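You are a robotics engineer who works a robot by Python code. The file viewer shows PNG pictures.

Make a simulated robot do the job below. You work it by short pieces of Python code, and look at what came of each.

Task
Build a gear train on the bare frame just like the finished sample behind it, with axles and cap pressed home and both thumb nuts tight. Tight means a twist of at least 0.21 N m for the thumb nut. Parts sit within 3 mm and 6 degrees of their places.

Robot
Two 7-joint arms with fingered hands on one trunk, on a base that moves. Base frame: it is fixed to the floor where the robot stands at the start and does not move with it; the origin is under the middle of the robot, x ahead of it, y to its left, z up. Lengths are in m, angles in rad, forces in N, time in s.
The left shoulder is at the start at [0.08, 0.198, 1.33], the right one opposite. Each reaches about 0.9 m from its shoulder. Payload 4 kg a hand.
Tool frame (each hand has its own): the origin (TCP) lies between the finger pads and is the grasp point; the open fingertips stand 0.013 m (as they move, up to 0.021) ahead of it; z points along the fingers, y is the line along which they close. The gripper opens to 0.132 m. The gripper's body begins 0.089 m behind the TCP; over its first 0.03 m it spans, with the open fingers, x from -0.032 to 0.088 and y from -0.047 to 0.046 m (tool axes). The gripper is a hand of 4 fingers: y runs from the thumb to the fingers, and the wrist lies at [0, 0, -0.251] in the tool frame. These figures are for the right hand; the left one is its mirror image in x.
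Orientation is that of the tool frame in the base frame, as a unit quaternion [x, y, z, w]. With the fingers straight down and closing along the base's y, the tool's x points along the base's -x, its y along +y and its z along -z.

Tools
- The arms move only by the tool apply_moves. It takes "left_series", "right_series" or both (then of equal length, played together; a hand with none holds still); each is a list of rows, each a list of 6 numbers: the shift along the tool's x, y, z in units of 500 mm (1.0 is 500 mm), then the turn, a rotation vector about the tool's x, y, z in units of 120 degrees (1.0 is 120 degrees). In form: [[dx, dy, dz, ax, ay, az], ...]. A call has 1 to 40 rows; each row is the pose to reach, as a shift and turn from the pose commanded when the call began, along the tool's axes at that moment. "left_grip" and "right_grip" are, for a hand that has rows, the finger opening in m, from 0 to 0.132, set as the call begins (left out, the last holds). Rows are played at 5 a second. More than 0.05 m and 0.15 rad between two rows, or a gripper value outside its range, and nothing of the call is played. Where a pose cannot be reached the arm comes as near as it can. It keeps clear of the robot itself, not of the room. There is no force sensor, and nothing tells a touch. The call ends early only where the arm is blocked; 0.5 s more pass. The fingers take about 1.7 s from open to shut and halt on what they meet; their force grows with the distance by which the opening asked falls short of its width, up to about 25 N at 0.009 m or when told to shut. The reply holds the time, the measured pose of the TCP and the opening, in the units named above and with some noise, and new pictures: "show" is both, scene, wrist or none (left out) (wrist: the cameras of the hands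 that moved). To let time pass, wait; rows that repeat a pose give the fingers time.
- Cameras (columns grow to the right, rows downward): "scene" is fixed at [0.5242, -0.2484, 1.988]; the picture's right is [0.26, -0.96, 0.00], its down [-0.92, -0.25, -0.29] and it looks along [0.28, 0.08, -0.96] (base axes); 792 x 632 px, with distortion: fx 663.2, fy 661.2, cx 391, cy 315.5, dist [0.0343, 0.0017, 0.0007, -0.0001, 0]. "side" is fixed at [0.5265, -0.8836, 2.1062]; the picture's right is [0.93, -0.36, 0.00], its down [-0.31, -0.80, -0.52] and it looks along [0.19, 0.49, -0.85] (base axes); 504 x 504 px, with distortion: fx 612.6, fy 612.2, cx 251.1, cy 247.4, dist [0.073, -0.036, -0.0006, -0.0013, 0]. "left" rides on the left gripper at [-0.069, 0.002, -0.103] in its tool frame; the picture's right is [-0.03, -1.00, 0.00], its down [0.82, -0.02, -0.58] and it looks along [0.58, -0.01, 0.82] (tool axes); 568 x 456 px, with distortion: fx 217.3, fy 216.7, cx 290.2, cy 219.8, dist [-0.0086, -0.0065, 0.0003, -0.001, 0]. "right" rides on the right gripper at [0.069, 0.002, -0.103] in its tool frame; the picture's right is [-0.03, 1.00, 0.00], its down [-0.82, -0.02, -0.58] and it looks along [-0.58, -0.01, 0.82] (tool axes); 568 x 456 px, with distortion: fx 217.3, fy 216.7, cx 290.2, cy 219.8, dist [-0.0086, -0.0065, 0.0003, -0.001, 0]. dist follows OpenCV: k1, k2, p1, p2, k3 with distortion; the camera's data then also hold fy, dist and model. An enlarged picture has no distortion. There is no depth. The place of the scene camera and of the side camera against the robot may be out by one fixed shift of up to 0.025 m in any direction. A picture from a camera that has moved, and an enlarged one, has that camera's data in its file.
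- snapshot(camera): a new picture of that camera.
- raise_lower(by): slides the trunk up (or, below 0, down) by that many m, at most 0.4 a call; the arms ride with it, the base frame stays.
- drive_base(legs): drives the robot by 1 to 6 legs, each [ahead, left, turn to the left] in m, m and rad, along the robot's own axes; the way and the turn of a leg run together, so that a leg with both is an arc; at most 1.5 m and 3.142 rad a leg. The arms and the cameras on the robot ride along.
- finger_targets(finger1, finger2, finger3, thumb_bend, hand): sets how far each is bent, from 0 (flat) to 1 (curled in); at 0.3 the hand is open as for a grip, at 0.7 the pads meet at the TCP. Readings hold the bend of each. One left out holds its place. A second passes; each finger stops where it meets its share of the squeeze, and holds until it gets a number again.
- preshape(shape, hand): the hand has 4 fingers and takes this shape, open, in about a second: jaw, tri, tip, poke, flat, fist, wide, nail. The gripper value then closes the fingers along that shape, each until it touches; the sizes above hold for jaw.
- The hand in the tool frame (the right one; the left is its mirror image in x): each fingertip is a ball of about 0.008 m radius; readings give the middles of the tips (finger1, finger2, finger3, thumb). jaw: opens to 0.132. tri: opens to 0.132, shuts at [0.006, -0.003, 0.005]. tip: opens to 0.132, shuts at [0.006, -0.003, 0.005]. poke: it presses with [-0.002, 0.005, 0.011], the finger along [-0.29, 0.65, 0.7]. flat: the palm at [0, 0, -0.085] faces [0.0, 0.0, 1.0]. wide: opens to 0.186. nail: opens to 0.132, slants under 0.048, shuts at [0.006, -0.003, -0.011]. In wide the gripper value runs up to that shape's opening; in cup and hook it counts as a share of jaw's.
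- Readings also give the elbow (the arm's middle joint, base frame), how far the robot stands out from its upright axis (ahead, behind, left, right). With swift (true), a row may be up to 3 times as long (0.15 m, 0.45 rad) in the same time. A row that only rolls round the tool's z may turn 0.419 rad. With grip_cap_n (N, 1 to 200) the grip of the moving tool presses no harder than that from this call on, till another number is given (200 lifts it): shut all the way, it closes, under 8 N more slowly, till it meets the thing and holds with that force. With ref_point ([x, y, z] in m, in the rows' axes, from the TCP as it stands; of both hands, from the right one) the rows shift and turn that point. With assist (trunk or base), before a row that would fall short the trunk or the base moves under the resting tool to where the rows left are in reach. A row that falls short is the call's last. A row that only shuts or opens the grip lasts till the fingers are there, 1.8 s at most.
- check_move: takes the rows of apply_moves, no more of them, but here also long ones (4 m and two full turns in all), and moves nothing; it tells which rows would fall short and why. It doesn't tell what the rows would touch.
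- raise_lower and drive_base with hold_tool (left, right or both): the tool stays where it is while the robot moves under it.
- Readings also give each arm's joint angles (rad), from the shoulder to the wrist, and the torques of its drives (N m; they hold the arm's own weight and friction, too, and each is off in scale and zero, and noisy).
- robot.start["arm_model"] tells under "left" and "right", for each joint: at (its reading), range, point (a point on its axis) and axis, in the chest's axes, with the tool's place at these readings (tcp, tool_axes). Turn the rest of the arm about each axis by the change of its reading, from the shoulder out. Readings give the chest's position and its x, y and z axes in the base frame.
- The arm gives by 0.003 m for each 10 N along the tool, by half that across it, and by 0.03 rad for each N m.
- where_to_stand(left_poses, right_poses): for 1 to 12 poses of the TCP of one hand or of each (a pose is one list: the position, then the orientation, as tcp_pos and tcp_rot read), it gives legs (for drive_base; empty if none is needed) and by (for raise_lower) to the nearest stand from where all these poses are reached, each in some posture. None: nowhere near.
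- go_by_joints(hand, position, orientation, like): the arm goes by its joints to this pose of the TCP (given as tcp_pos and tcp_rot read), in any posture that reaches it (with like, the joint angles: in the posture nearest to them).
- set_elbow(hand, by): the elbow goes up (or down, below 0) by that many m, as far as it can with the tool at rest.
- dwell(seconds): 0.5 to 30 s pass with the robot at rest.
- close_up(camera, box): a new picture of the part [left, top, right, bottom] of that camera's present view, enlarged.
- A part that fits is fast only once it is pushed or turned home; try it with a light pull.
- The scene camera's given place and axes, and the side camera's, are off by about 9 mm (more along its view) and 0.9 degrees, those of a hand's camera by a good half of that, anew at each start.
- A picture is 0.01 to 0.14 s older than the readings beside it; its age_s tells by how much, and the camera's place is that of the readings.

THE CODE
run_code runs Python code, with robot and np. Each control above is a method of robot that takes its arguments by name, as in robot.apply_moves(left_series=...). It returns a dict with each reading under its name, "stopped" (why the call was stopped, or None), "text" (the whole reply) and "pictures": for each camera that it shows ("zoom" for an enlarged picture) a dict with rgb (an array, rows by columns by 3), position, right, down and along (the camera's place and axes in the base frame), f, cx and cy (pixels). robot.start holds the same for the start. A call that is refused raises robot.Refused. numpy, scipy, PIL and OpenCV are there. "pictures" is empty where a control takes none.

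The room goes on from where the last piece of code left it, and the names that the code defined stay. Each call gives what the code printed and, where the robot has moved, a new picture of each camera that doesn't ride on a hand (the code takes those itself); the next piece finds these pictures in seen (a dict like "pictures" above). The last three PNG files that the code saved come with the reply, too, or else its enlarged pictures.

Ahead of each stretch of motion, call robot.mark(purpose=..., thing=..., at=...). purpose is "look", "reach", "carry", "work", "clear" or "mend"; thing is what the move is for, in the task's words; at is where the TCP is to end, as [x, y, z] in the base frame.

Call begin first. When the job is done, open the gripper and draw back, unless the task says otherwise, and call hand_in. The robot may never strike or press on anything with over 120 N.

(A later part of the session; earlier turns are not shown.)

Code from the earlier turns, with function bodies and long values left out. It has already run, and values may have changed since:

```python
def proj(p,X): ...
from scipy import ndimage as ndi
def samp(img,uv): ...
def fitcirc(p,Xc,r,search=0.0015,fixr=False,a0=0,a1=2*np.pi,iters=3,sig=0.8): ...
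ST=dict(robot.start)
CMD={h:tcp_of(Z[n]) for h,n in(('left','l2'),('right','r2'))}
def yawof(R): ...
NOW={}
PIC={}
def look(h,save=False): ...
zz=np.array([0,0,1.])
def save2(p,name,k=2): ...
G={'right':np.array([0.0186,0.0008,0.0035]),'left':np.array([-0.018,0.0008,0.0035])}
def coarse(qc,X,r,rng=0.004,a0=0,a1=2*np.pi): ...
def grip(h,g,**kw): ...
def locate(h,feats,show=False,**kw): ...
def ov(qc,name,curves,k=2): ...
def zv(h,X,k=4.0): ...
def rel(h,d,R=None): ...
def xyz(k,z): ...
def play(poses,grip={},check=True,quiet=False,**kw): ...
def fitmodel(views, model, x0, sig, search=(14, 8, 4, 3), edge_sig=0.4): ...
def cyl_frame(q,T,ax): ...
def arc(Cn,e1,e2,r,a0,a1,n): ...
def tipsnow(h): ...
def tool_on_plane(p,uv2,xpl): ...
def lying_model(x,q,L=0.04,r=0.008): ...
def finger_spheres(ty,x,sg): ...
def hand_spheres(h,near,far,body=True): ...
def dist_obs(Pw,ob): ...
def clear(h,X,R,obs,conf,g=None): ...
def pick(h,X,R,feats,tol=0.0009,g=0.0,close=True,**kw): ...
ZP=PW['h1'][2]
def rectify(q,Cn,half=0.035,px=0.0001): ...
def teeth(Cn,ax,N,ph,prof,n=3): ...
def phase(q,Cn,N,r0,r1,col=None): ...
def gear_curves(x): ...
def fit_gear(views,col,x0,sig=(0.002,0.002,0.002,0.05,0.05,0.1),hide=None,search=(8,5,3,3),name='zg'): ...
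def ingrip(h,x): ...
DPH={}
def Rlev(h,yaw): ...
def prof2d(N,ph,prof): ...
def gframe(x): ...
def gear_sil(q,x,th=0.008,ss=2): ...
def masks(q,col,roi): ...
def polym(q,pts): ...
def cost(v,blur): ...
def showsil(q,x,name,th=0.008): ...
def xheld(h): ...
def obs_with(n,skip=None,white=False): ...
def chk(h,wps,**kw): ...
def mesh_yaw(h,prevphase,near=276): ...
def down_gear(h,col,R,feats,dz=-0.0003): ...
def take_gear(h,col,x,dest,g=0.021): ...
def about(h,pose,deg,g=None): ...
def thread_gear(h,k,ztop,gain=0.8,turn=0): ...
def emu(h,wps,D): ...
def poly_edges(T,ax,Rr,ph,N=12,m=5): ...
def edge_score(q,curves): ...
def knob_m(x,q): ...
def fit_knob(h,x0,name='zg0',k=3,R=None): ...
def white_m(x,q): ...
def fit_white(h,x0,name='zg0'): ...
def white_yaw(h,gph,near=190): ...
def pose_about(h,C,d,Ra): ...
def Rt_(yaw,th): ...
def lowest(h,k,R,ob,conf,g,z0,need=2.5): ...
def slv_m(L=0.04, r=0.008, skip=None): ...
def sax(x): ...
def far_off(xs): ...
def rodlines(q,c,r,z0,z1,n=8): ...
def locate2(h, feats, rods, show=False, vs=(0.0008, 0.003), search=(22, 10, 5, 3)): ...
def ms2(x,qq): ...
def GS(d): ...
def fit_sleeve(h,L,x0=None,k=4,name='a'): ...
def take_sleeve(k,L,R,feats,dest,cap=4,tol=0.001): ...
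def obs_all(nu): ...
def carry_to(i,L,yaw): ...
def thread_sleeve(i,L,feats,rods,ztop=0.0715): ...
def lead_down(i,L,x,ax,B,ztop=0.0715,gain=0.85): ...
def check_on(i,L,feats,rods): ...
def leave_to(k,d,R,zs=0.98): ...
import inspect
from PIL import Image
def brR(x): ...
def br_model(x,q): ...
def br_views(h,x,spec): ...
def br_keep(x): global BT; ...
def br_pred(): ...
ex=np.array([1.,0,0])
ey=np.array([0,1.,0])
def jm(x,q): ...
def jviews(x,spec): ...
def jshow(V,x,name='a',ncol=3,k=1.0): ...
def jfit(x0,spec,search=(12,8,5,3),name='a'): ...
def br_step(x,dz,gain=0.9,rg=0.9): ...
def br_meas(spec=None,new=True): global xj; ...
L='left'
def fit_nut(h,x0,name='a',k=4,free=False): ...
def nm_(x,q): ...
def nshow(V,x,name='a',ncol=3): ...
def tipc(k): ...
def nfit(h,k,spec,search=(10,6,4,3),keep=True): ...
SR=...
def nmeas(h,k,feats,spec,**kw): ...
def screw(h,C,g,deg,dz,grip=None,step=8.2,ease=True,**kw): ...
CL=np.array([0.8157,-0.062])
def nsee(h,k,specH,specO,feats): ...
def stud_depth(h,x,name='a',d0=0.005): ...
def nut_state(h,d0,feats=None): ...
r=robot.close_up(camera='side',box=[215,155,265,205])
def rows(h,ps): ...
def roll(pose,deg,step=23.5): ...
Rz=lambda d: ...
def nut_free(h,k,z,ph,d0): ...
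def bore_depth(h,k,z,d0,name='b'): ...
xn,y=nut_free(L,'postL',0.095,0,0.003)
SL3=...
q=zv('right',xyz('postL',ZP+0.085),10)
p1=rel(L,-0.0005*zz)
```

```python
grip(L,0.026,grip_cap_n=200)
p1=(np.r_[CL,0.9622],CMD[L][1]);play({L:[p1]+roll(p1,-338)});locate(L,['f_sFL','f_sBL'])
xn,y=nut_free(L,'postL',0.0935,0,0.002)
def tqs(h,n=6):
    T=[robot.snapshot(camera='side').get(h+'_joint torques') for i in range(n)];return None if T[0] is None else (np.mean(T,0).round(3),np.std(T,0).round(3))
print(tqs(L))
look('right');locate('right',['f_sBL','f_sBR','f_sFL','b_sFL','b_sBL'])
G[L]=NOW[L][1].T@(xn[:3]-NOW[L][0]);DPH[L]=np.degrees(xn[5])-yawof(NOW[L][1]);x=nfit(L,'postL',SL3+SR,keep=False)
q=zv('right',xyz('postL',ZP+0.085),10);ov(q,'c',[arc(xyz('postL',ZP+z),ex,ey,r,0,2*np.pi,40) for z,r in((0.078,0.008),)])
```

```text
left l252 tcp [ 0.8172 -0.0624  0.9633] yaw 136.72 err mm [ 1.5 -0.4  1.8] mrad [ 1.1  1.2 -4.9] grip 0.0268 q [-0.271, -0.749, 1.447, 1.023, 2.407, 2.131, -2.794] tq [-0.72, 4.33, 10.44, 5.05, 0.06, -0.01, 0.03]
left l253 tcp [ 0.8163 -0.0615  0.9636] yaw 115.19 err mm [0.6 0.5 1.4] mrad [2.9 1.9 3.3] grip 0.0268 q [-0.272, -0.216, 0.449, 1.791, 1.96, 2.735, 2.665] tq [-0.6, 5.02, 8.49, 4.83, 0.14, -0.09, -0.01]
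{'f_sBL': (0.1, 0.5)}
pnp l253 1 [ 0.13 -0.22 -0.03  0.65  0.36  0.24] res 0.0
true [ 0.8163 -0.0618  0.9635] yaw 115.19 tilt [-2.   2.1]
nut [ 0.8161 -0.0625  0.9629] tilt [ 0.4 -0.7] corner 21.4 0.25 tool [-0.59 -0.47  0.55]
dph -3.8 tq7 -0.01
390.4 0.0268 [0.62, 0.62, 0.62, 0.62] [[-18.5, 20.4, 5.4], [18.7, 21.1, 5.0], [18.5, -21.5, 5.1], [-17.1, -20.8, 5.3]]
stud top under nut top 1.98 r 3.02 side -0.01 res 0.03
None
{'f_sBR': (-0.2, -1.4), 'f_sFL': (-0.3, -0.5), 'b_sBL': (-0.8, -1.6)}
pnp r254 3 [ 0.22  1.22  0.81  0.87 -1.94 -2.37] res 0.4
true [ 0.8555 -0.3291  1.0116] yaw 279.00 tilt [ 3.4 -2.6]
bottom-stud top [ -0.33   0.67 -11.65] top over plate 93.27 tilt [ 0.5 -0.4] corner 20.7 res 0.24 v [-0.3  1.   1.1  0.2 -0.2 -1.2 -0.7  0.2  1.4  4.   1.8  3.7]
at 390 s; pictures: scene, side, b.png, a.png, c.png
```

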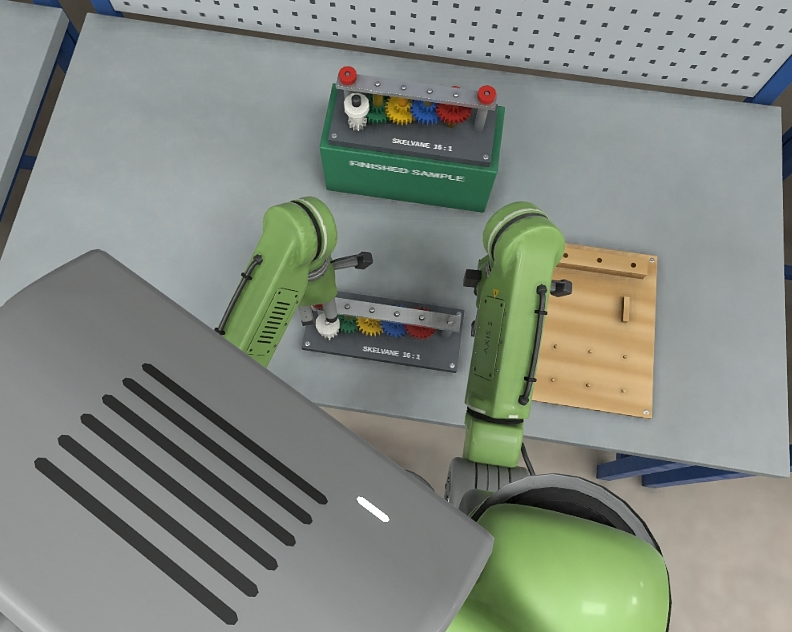

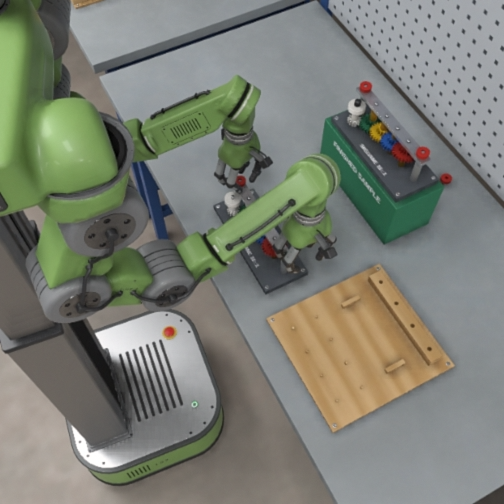

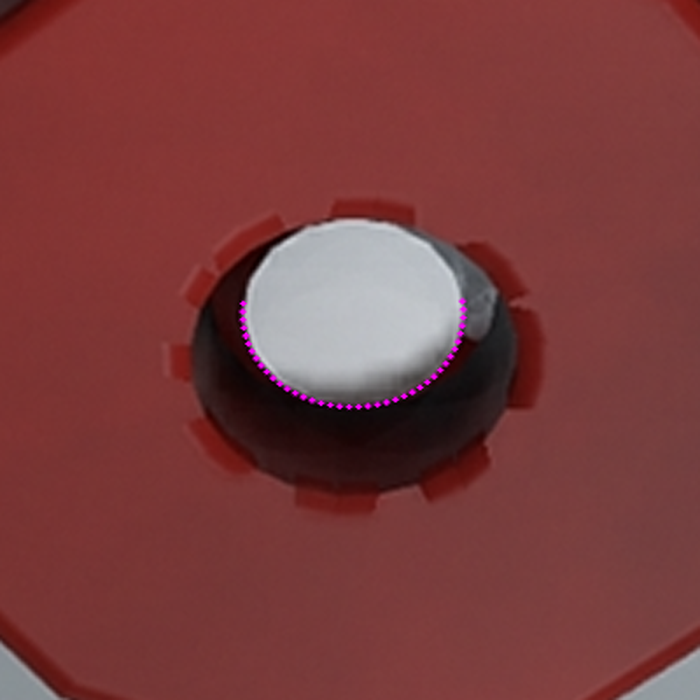

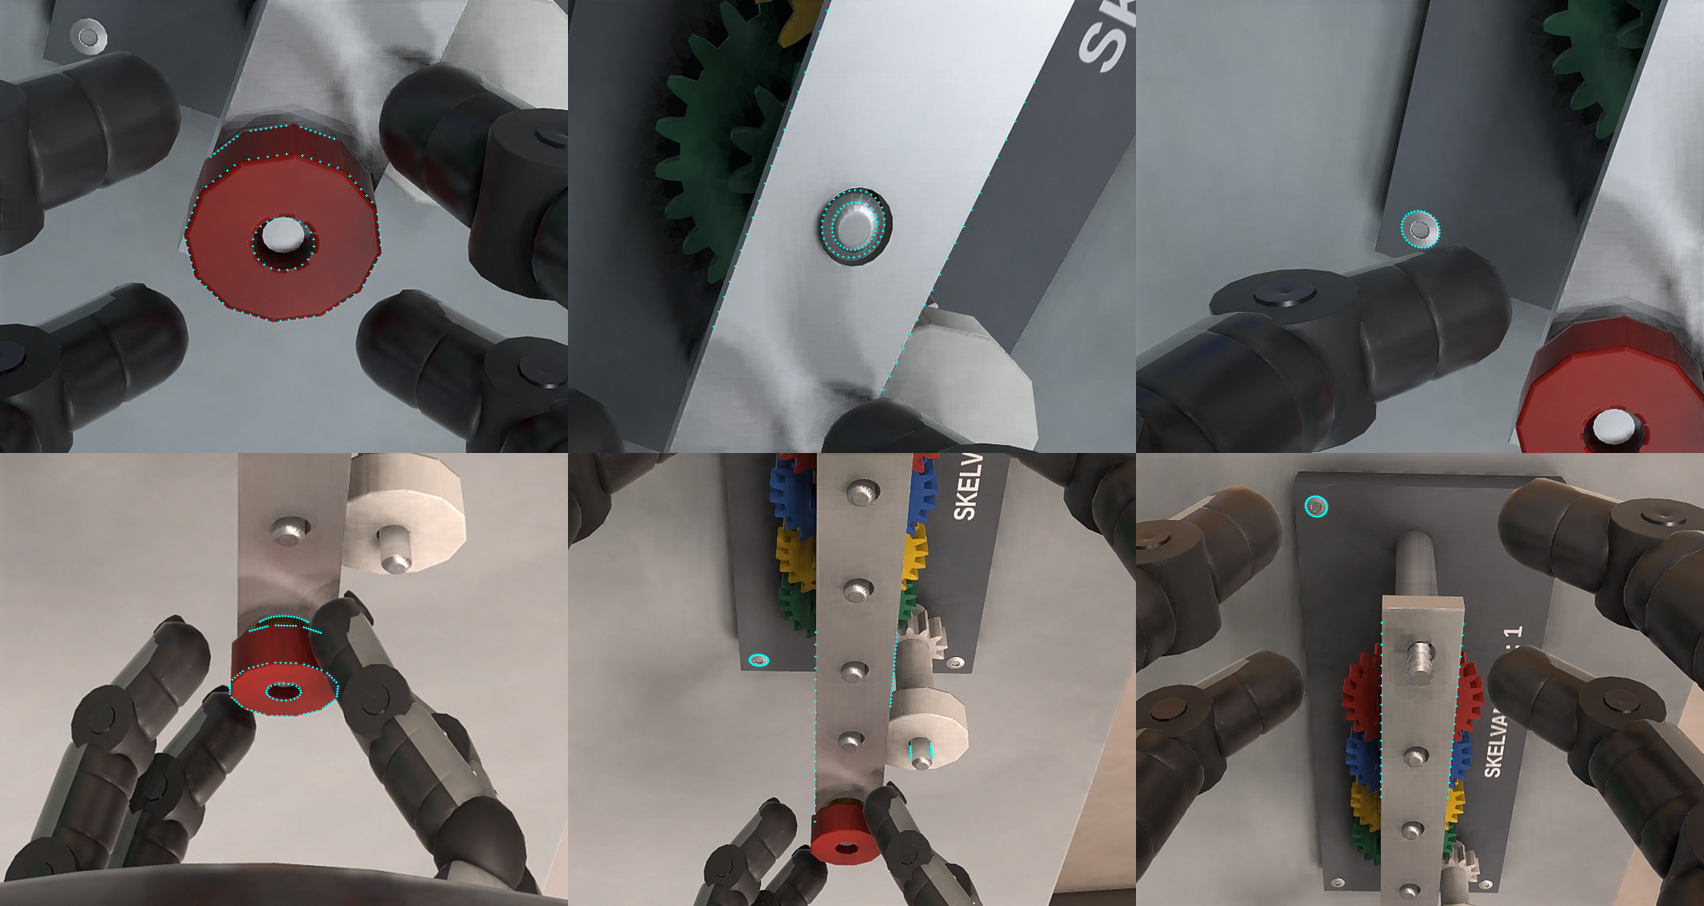

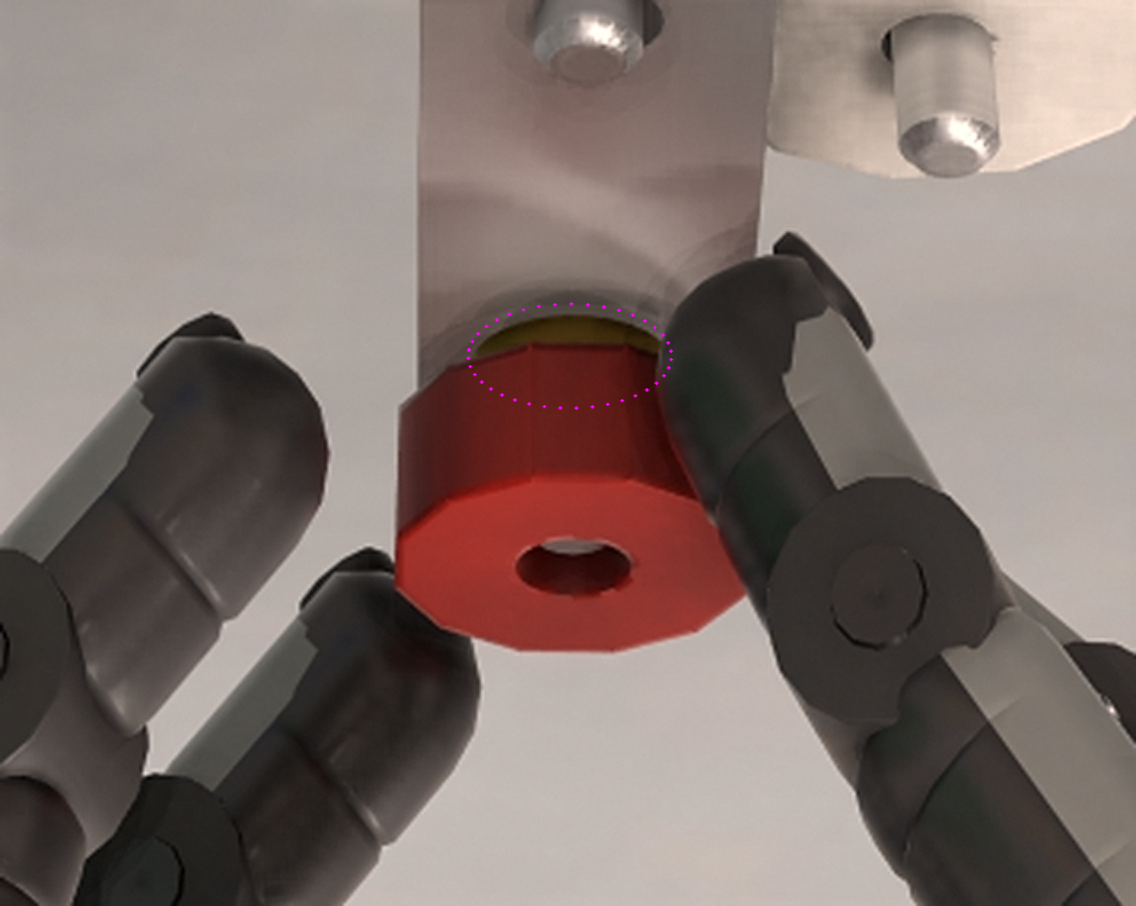

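```python
def ring(h,k,z):
    T=xyz(k,ZP+z);q=zv(h,T,6);T=coarse(q,T,0.0043,0.002);T,rf,e=fitcirc(q,T,0.00435,search=0.0003,fixr=True)
    a=np.radians(np.arange(360));D=np.c_[np.cos(a),np.sin(a),0*a];img=ndi.gaussian_filter(q['rgb'].astype(float),(0.7,0.7,0))
    S=lambda rs:np.log(samp(img,np.array([proj(q,T+r*D) for r in rs]))+10).mean(0)
    d=np.linalg.norm(S([0.0047,0.0048,0.0049])-S([0.0055,0.0057]),axis=1);return d/(ndi.maximum_filter1d(d,70,mode='wrap')+0.02)
def ringrot(a,b):
    c=np.array([np.corrcoef(np.roll(a,-s),b)[0,1] for s in range(360)]);pk=[(i,round(c[i],2)) for i in np.argsort(-c) if c[i]>=c[i-1] and c[i]>=c[(i+1)%360]][:3];return pk
RG0=ring(L,'postL',0.0935)
grip(L,0.0,grip_cap_n=200);tipsnow(L)
p1=rel(L,-0.001*zz)
play({L:[p1]+roll(p1,170)});locate(L,['f_sFL','f_sBL']);tipsnow(L)
y=bore_depth(L,'postL',0.093,0.0017);print('nut turned cw',ringrot(RG0,ring(L,'postL',0.093)))
```

```text
left l255 tcp [ 0.8174 -0.0628  0.963 ] yaw 114.79 err mm [ 1.7 -0.8  0.8] mrad [ 2.5  2.6 -3.7] grip 0.0033 q [-0.274, -0.218, 0.452, 1.789, 1.958, 2.737, 2.66] tq [-0.86, 5.42, 7.91, 4.71, 0.05, 0.07, -0.04]
391.9 0.0033 [0.69, 0.7, 0.68, 0.68] [[-18.4, 10.9, 6.4], [18.2, 6.7, 6.3], [18.2, -11.0, 5.6], [-17.2, -11.5, 6.5]]
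left l256 tcp [ 0.8159 -0.0629  0.9619] yaw 304.80 err mm [ 0.2 -0.9  0.7] mrad [-0.7  1.1 -3.6] grip 0.0 q [-0.276, -0.518, 0.986, 1.417, 2.227, 2.409, -0.038] tq [1.01, 4.34, 10.01, 5.26, -1.24, -0.6, -0.02]
{'f_sFL': (-0.8, -0.7), 'f_sBL': (-0.1, -0.5)}
pnp l256 2 [ 0.53 -0.58  1.16  0.54  0.67  1.08] res 0.3
true [ 0.8165 -0.0626  0.9605] yaw 304.77 tilt [-0.5  0.4]
394.3 0.0 [0.71, 0.73, 0.71, 0.73] [[-17.7, 3.9, 5.4], [18.3, 1.9, 3.8], [18.2, -4.9, 4.7], [-20.0, -0.4, 2.0]]
stud top under bore rim 1.69 r 4.34 res 0.24
nut turned cw [(np.int64(147), np.float64(0.73)), (np.int64(12), np.float64(0.51)), (np.int64(328), np.float64(0.42))]
at 394 s; pictures: scene, side, tmp_ov.png, b.png
```

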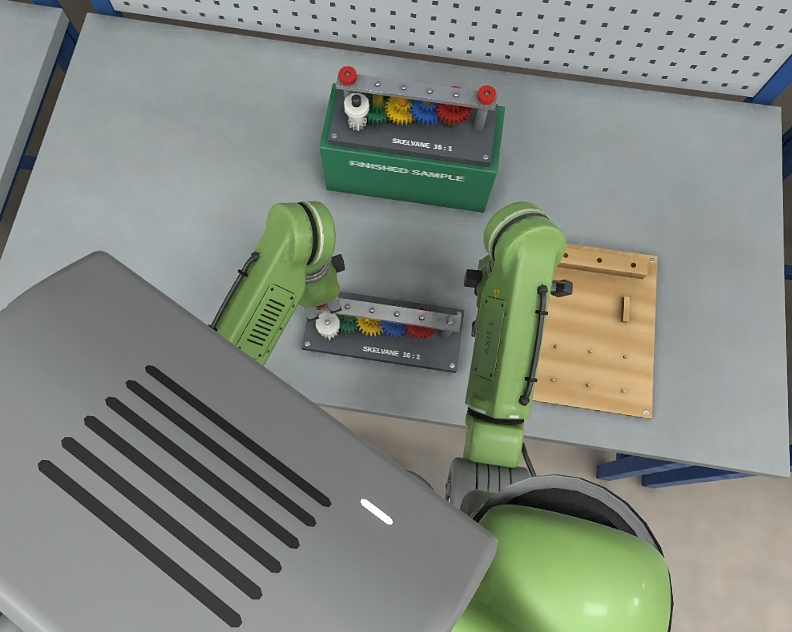

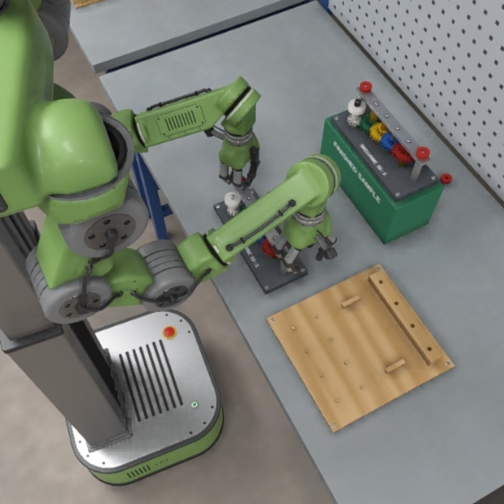

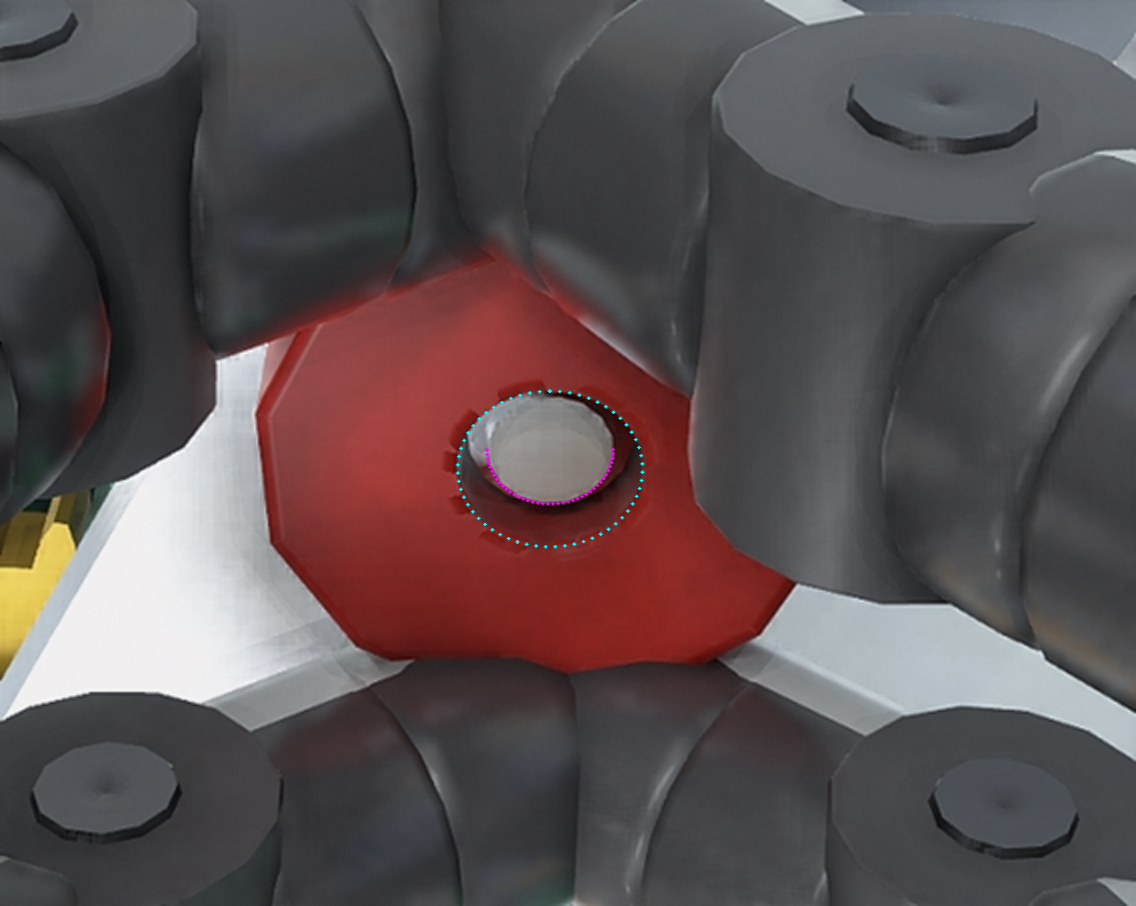

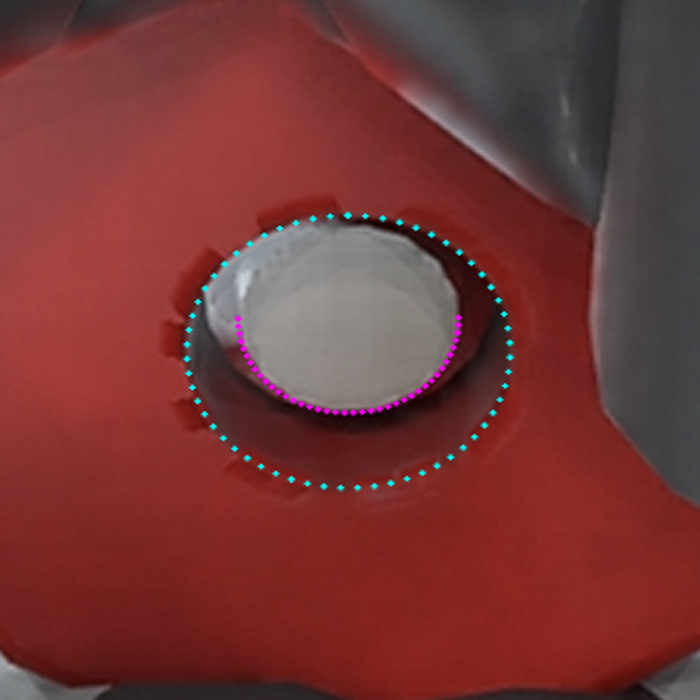

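```python
def turn_read(h,k,deg,feats,RG,d0=0.0014,step=23.5):
    play({h:roll(CMD[h],deg,step)});locate(h,feats);tipsnow(h)
    y=bore_depth(h,k,0.0926,d0);print('tq7',ST[h+'_joint torques'][6],'nut turned cw',ringrot(RG,ring(h,k,0.0926)),ST[h+" joints allow a turn about the tool's z of"])
turn_read(L,'postL',100,['f_sFL','f_sBL'],RG0)
```

```text
left l257 tcp [ 0.8156 -0.0628  0.9607] yaw 204.78 err mm [-0.1 -0.8 -0.5] mrad [ 3.2  3.8 -3.8] grip 0.0 q [-0.274, -0.674, 1.285, 1.168, 2.342, 2.234, -1.667] tq [-1.01, 5.41, 11.39, 5.89, -0.15, -0.58, -0.04]
{'f_sBL': (-0.0, -1.0)}
pnp l257 1 [-0.55 -0.25 -0.15  0.8  -1.28 -0.69] res 0.1
true [ 0.8157 -0.062   0.9606] yaw 204.77 tilt [-3.7  4.8]
396.0 0.0 [0.71, 0.73, 0.71, 0.73] [[-17.7, 3.9, 5.4], [18.3, 1.9, 3.8], [18.2, -4.9, 4.7], [-20.0, -0.4, 2.0]]
stud top under bore rim 1.76 r 4.26 res 0.31
tq7 -0.04 nut turned cw [(np.int64(244), np.float64(0.42)), (np.int64(150), np.float64(0.36)), (np.int64(194), np.float64(0.29))] [1.396, -5.061]
at 396 s; pictures: scene, side, tmp_ov.png, b.png
```

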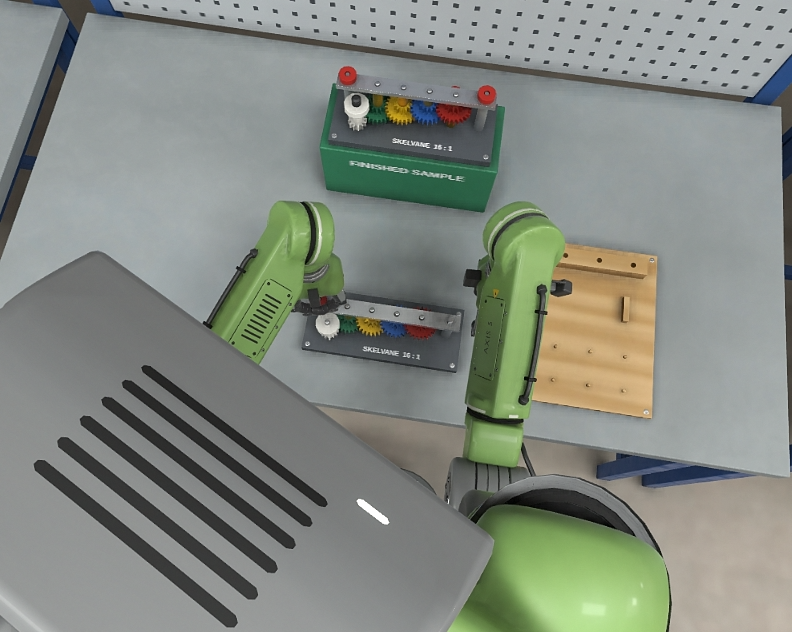

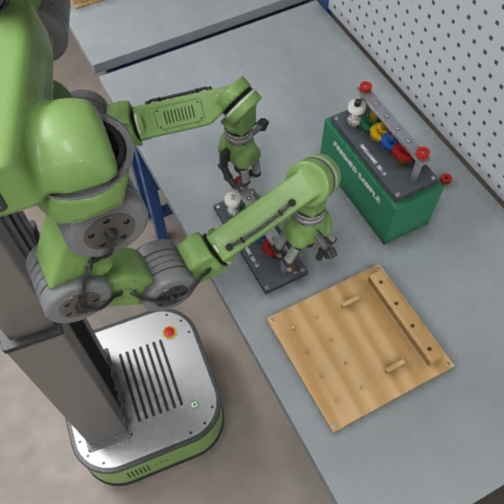

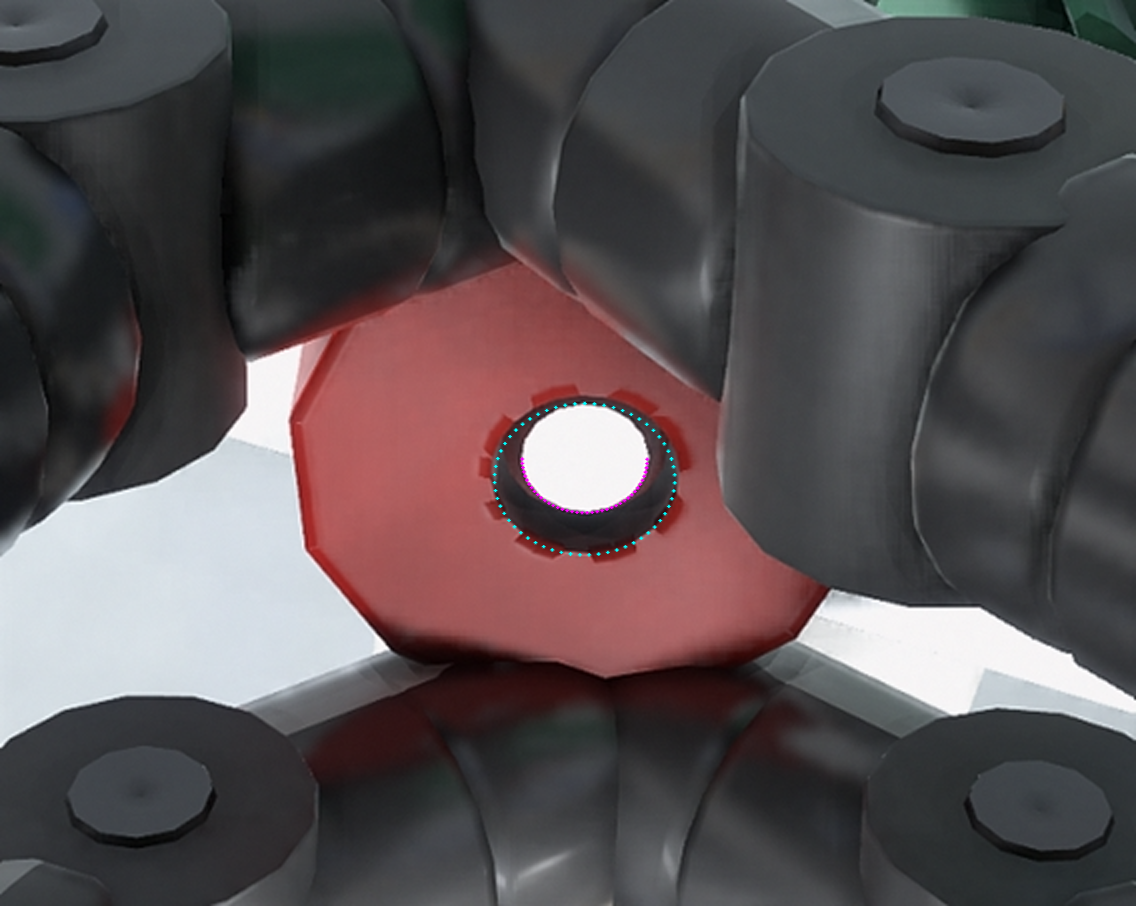

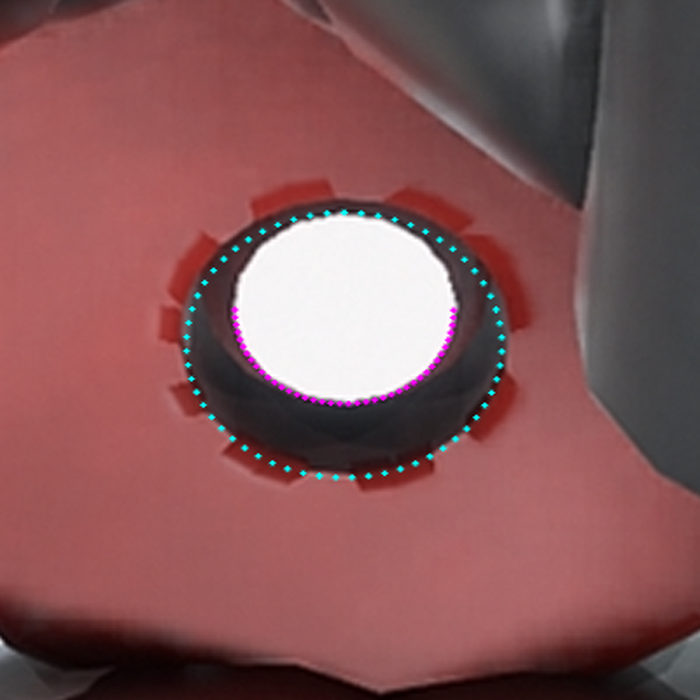

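```python
turn_read(L,'postL',68,['f_sFL','f_sBL'],RG0,d0=0.0011)
```

```text
left l258 tcp [ 0.8168 -0.0622  0.9611] yaw 136.83 err mm [ 1.1 -0.2 -0.1] mrad [ 2.8  3.  -3. ] grip 0.0 q [-0.272, -0.75, 1.44, 1.031, 2.402, 2.136, -2.794] tq [-0.76, 3.11, 10.9, 5.78, -0.21, 0.24, 0.01]
{'f_sBL': (0.5, -0.9)}
pnp l258 1 [-0.16  0.59  0.17 -1.71 -0.34 -0.48] res 0.1
true [ 0.8164 -0.0616  0.9615] yaw 136.84 tilt [-3.9  4.3]
398.0 0.0 [0.71, 0.73, 0.71, 0.73] [[-17.7, 3.9, 5.4], [18.3, 1.9, 3.8], [18.7, -6.4, 5.5], [-20.0, -0.4, 2.0]]
stud top under bore rim 1.14 r 4.40 res 0.17
tq7 0.01 nut turned cw [(np.int64(258), np.float64(0.23)), (np.int64(321), np.float64(0.2)), (np.int64(211), np.float64(0.2))] [0.175, -6.283]
at 398 s; pictures: scene, side, tmp_ov.png, b.png
```

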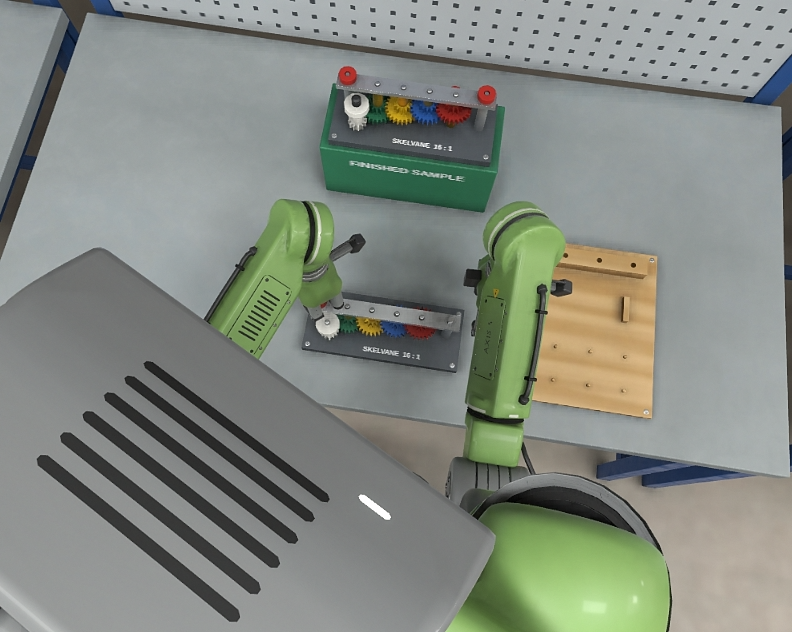

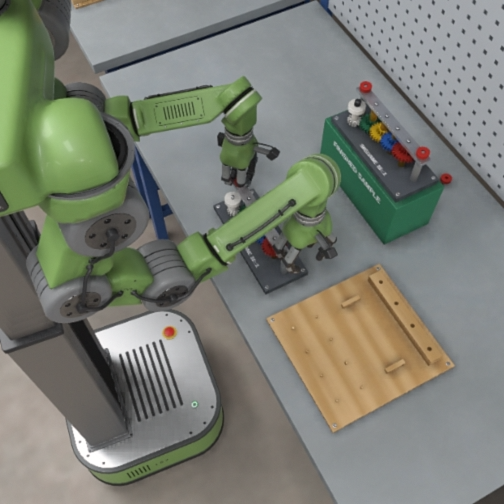

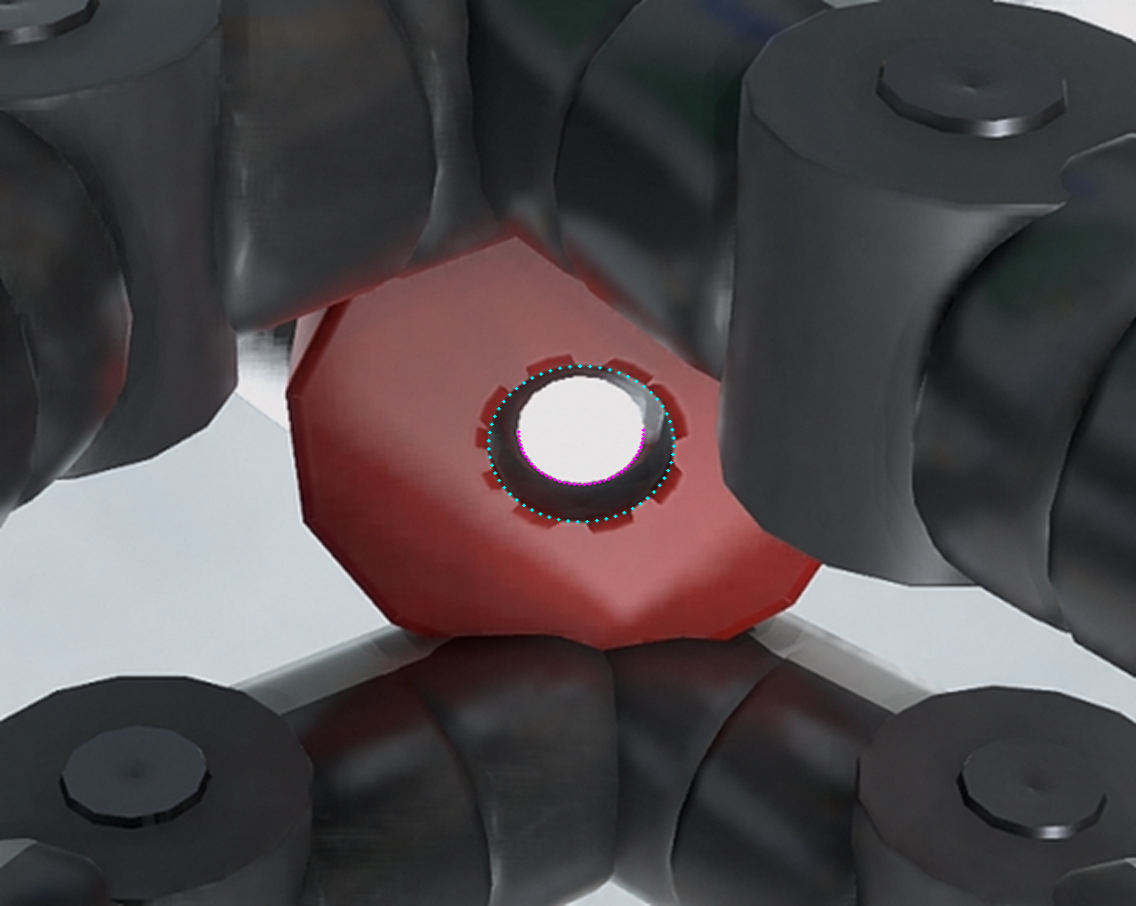

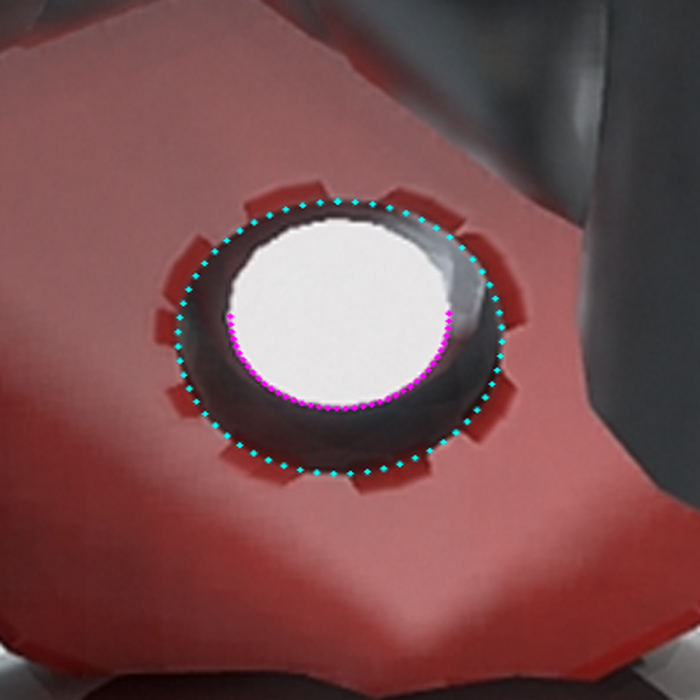

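```python
grip(L,0.026);locate(L,['f_sFL','f_sBL'])
xn,y=nut_free(L,'postL',0.0925,0,0.001)
look('right');locate('right',['f_sBL','f_sBR','f_sFL','b_sFL','b_sBL'])
G[L]=NOW[L][1].T@(xn[:3]-NOW[L][0]);DPH[L]=np.degrees(xn[5])-yawof(NOW[L][1]);x=nfit(L,'postL',SL3+SR,keep=False)
q=zv('right',xyz('postL',ZP+0.085),10);ov(q,'c',[arc(xyz('postL',ZP+z),ex,ey,r,0,2*np.pi,40) for z,r in((0.078,0.008),)])
r=robot.close_up(camera='side',box=[395,130,450,185]);Image.fromarray(r['pictures']['zoom']['rgb']).resize((800,800),Image.LANCZOS).save('b.png')
```

```text
left l259 tcp [ 0.8153 -0.0627  0.9621] yaw 136.96 err mm [-0.4 -0.7  0.9] mrad [ 1.7  4.9 -0.7] grip 0.0265 q [-0.271, -0.75, 1.442, 1.031, 2.402, 2.138, -2.796] tq [-1.01, 3.86, 11.03, 5.41, 0.01, 0.02, 0.04]
{'f_sBL': (-0.6, -1.8)}
pnp l259 1 [-1.01  0.49 -0.01 -1.27 -2.49 -1.16] res 0.1
true [ 0.8157 -0.0614  0.9625] yaw 136.93 tilt [-4.1  4.6]
nut [ 0.8152 -0.062   0.9609] tilt [-1.4  0.7] corner 3.9 0.26 tool [-0.01 -0.75  1.54]
dph -13.0 tq7 0.04
399.2 0.0265 [0.62, 0.62, 0.62, 0.62] [[-18.7, 20.2, 5.6], [18.0, 22.4, 5.7], [17.7, -20.9, 4.7], [-18.3, -21.2, 5.2]]
stud top under nut top 1.72 r 3.06 side 0.03 res 0.08
{'f_sBL': (0.0, -1.0), 'f_sBR': (-0.1, -1.5), 'f_sFL': (-0.2, -0.7), 'b_sFL': (-0.3, -1.3), 'b_sBL': (-0.8, -1.6)}
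pnp r260 5 [ 0.24  1.51  0.81  1.44 -1.76 -2.12] res 0.5
true [ 0.8558 -0.3288  1.0114] yaw 279.00 tilt [ 2.5 -3.2]
Traceback (most recent call last):
  File "code215", line 4, in <module>
    G[L]=NOW[L][1].T@(xn[:3]-NOW[L][0]);DPH[L]=np.degrees(xn[5])-yawof(NOW[L][1]);x=nfit(L,'postL',SL3+SR,keep=False)
                                                                                    ~~~~^^^^^^^^^^^^^^^^^^^^^^^^^^^^^
  File "code192", line 35, in nfit
    x,e=fitmodel(V,nm_,x0,SGN,search=search);nshow(V,x);ax=axis_of(x)
        ~~~~~~~~^^^^^^^^^^^^^^^^^^^^^^^^^^^^
  File "code37", line 20, in fitmodel
    o=least_squares(f,x,x_scale=sig);x=o.x
  File "code37", line 18, in f
    for q,(E,N,w) in zip(views,T):r.append(w*((proj(q,np.vstack(model(x,q)))-E)*N).sum(1)/edge_sig)
                                               ~~~~~~~~~~~~~~~~~~~~~~~~~~~~~^~
ValueError: operands could not be broadcast together with shapes (136,2) (128,2)
at 399 s; pictures: scene, side, tmp_ov.png, b.png
```

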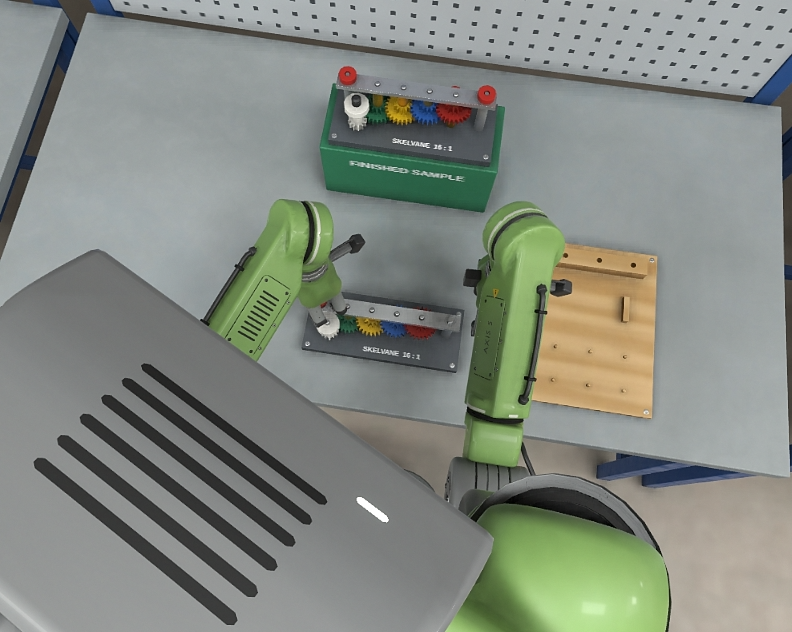

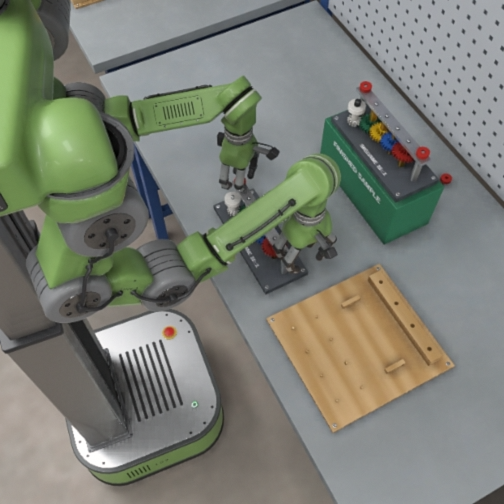

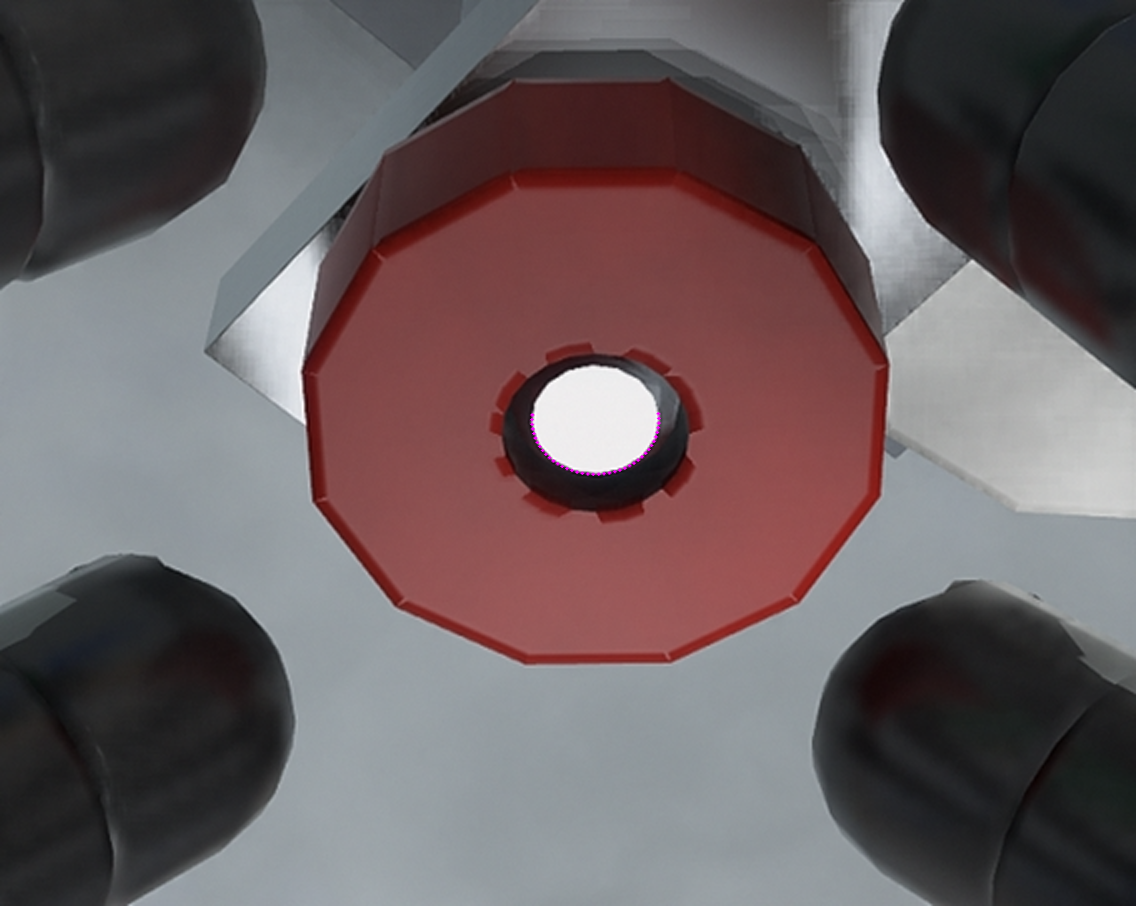

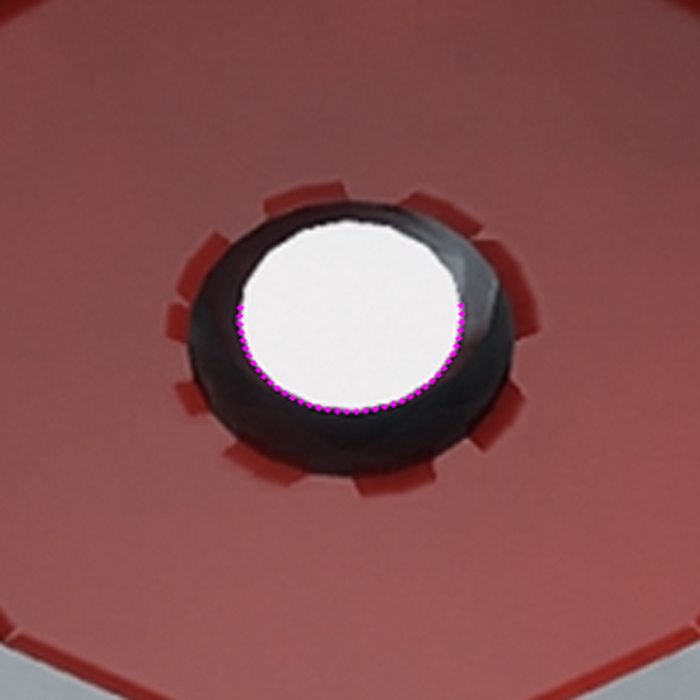

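```python
src=inspect.getsource(nm_).replace("out+=[c for c in poly_edges(T-0.0092*ax,ax,0.0141,x[5],m=8) if (c.mean(0)-T)@e1>0.009]","E=poly_edges(T-0.0092*ax,ax,0.0141,x[5],m=8);q.setdefault('bi',[i for i,c in enumerate(E) if (c.mean(0)-T)@e1>0.009]);out+=[E[i] for i in q['bi']]")
exec(src)
q=zv('right',xyz('postL',ZP+0.085),10);ov(q,'c',[arc(xyz('postL',ZP+z),ex,ey,r,0,2*np.pi,40) for z,r in((0.078,0.008),)])
r=robot.close_up(camera='scene',box=[467,75,507,115]);Image.fromarray(r['pictures']['zoom']['rgb']).resize((800,800),Image.LANCZOS).save('b.png')
```

```text
at 399 s; pictures: c.png, b.png
```

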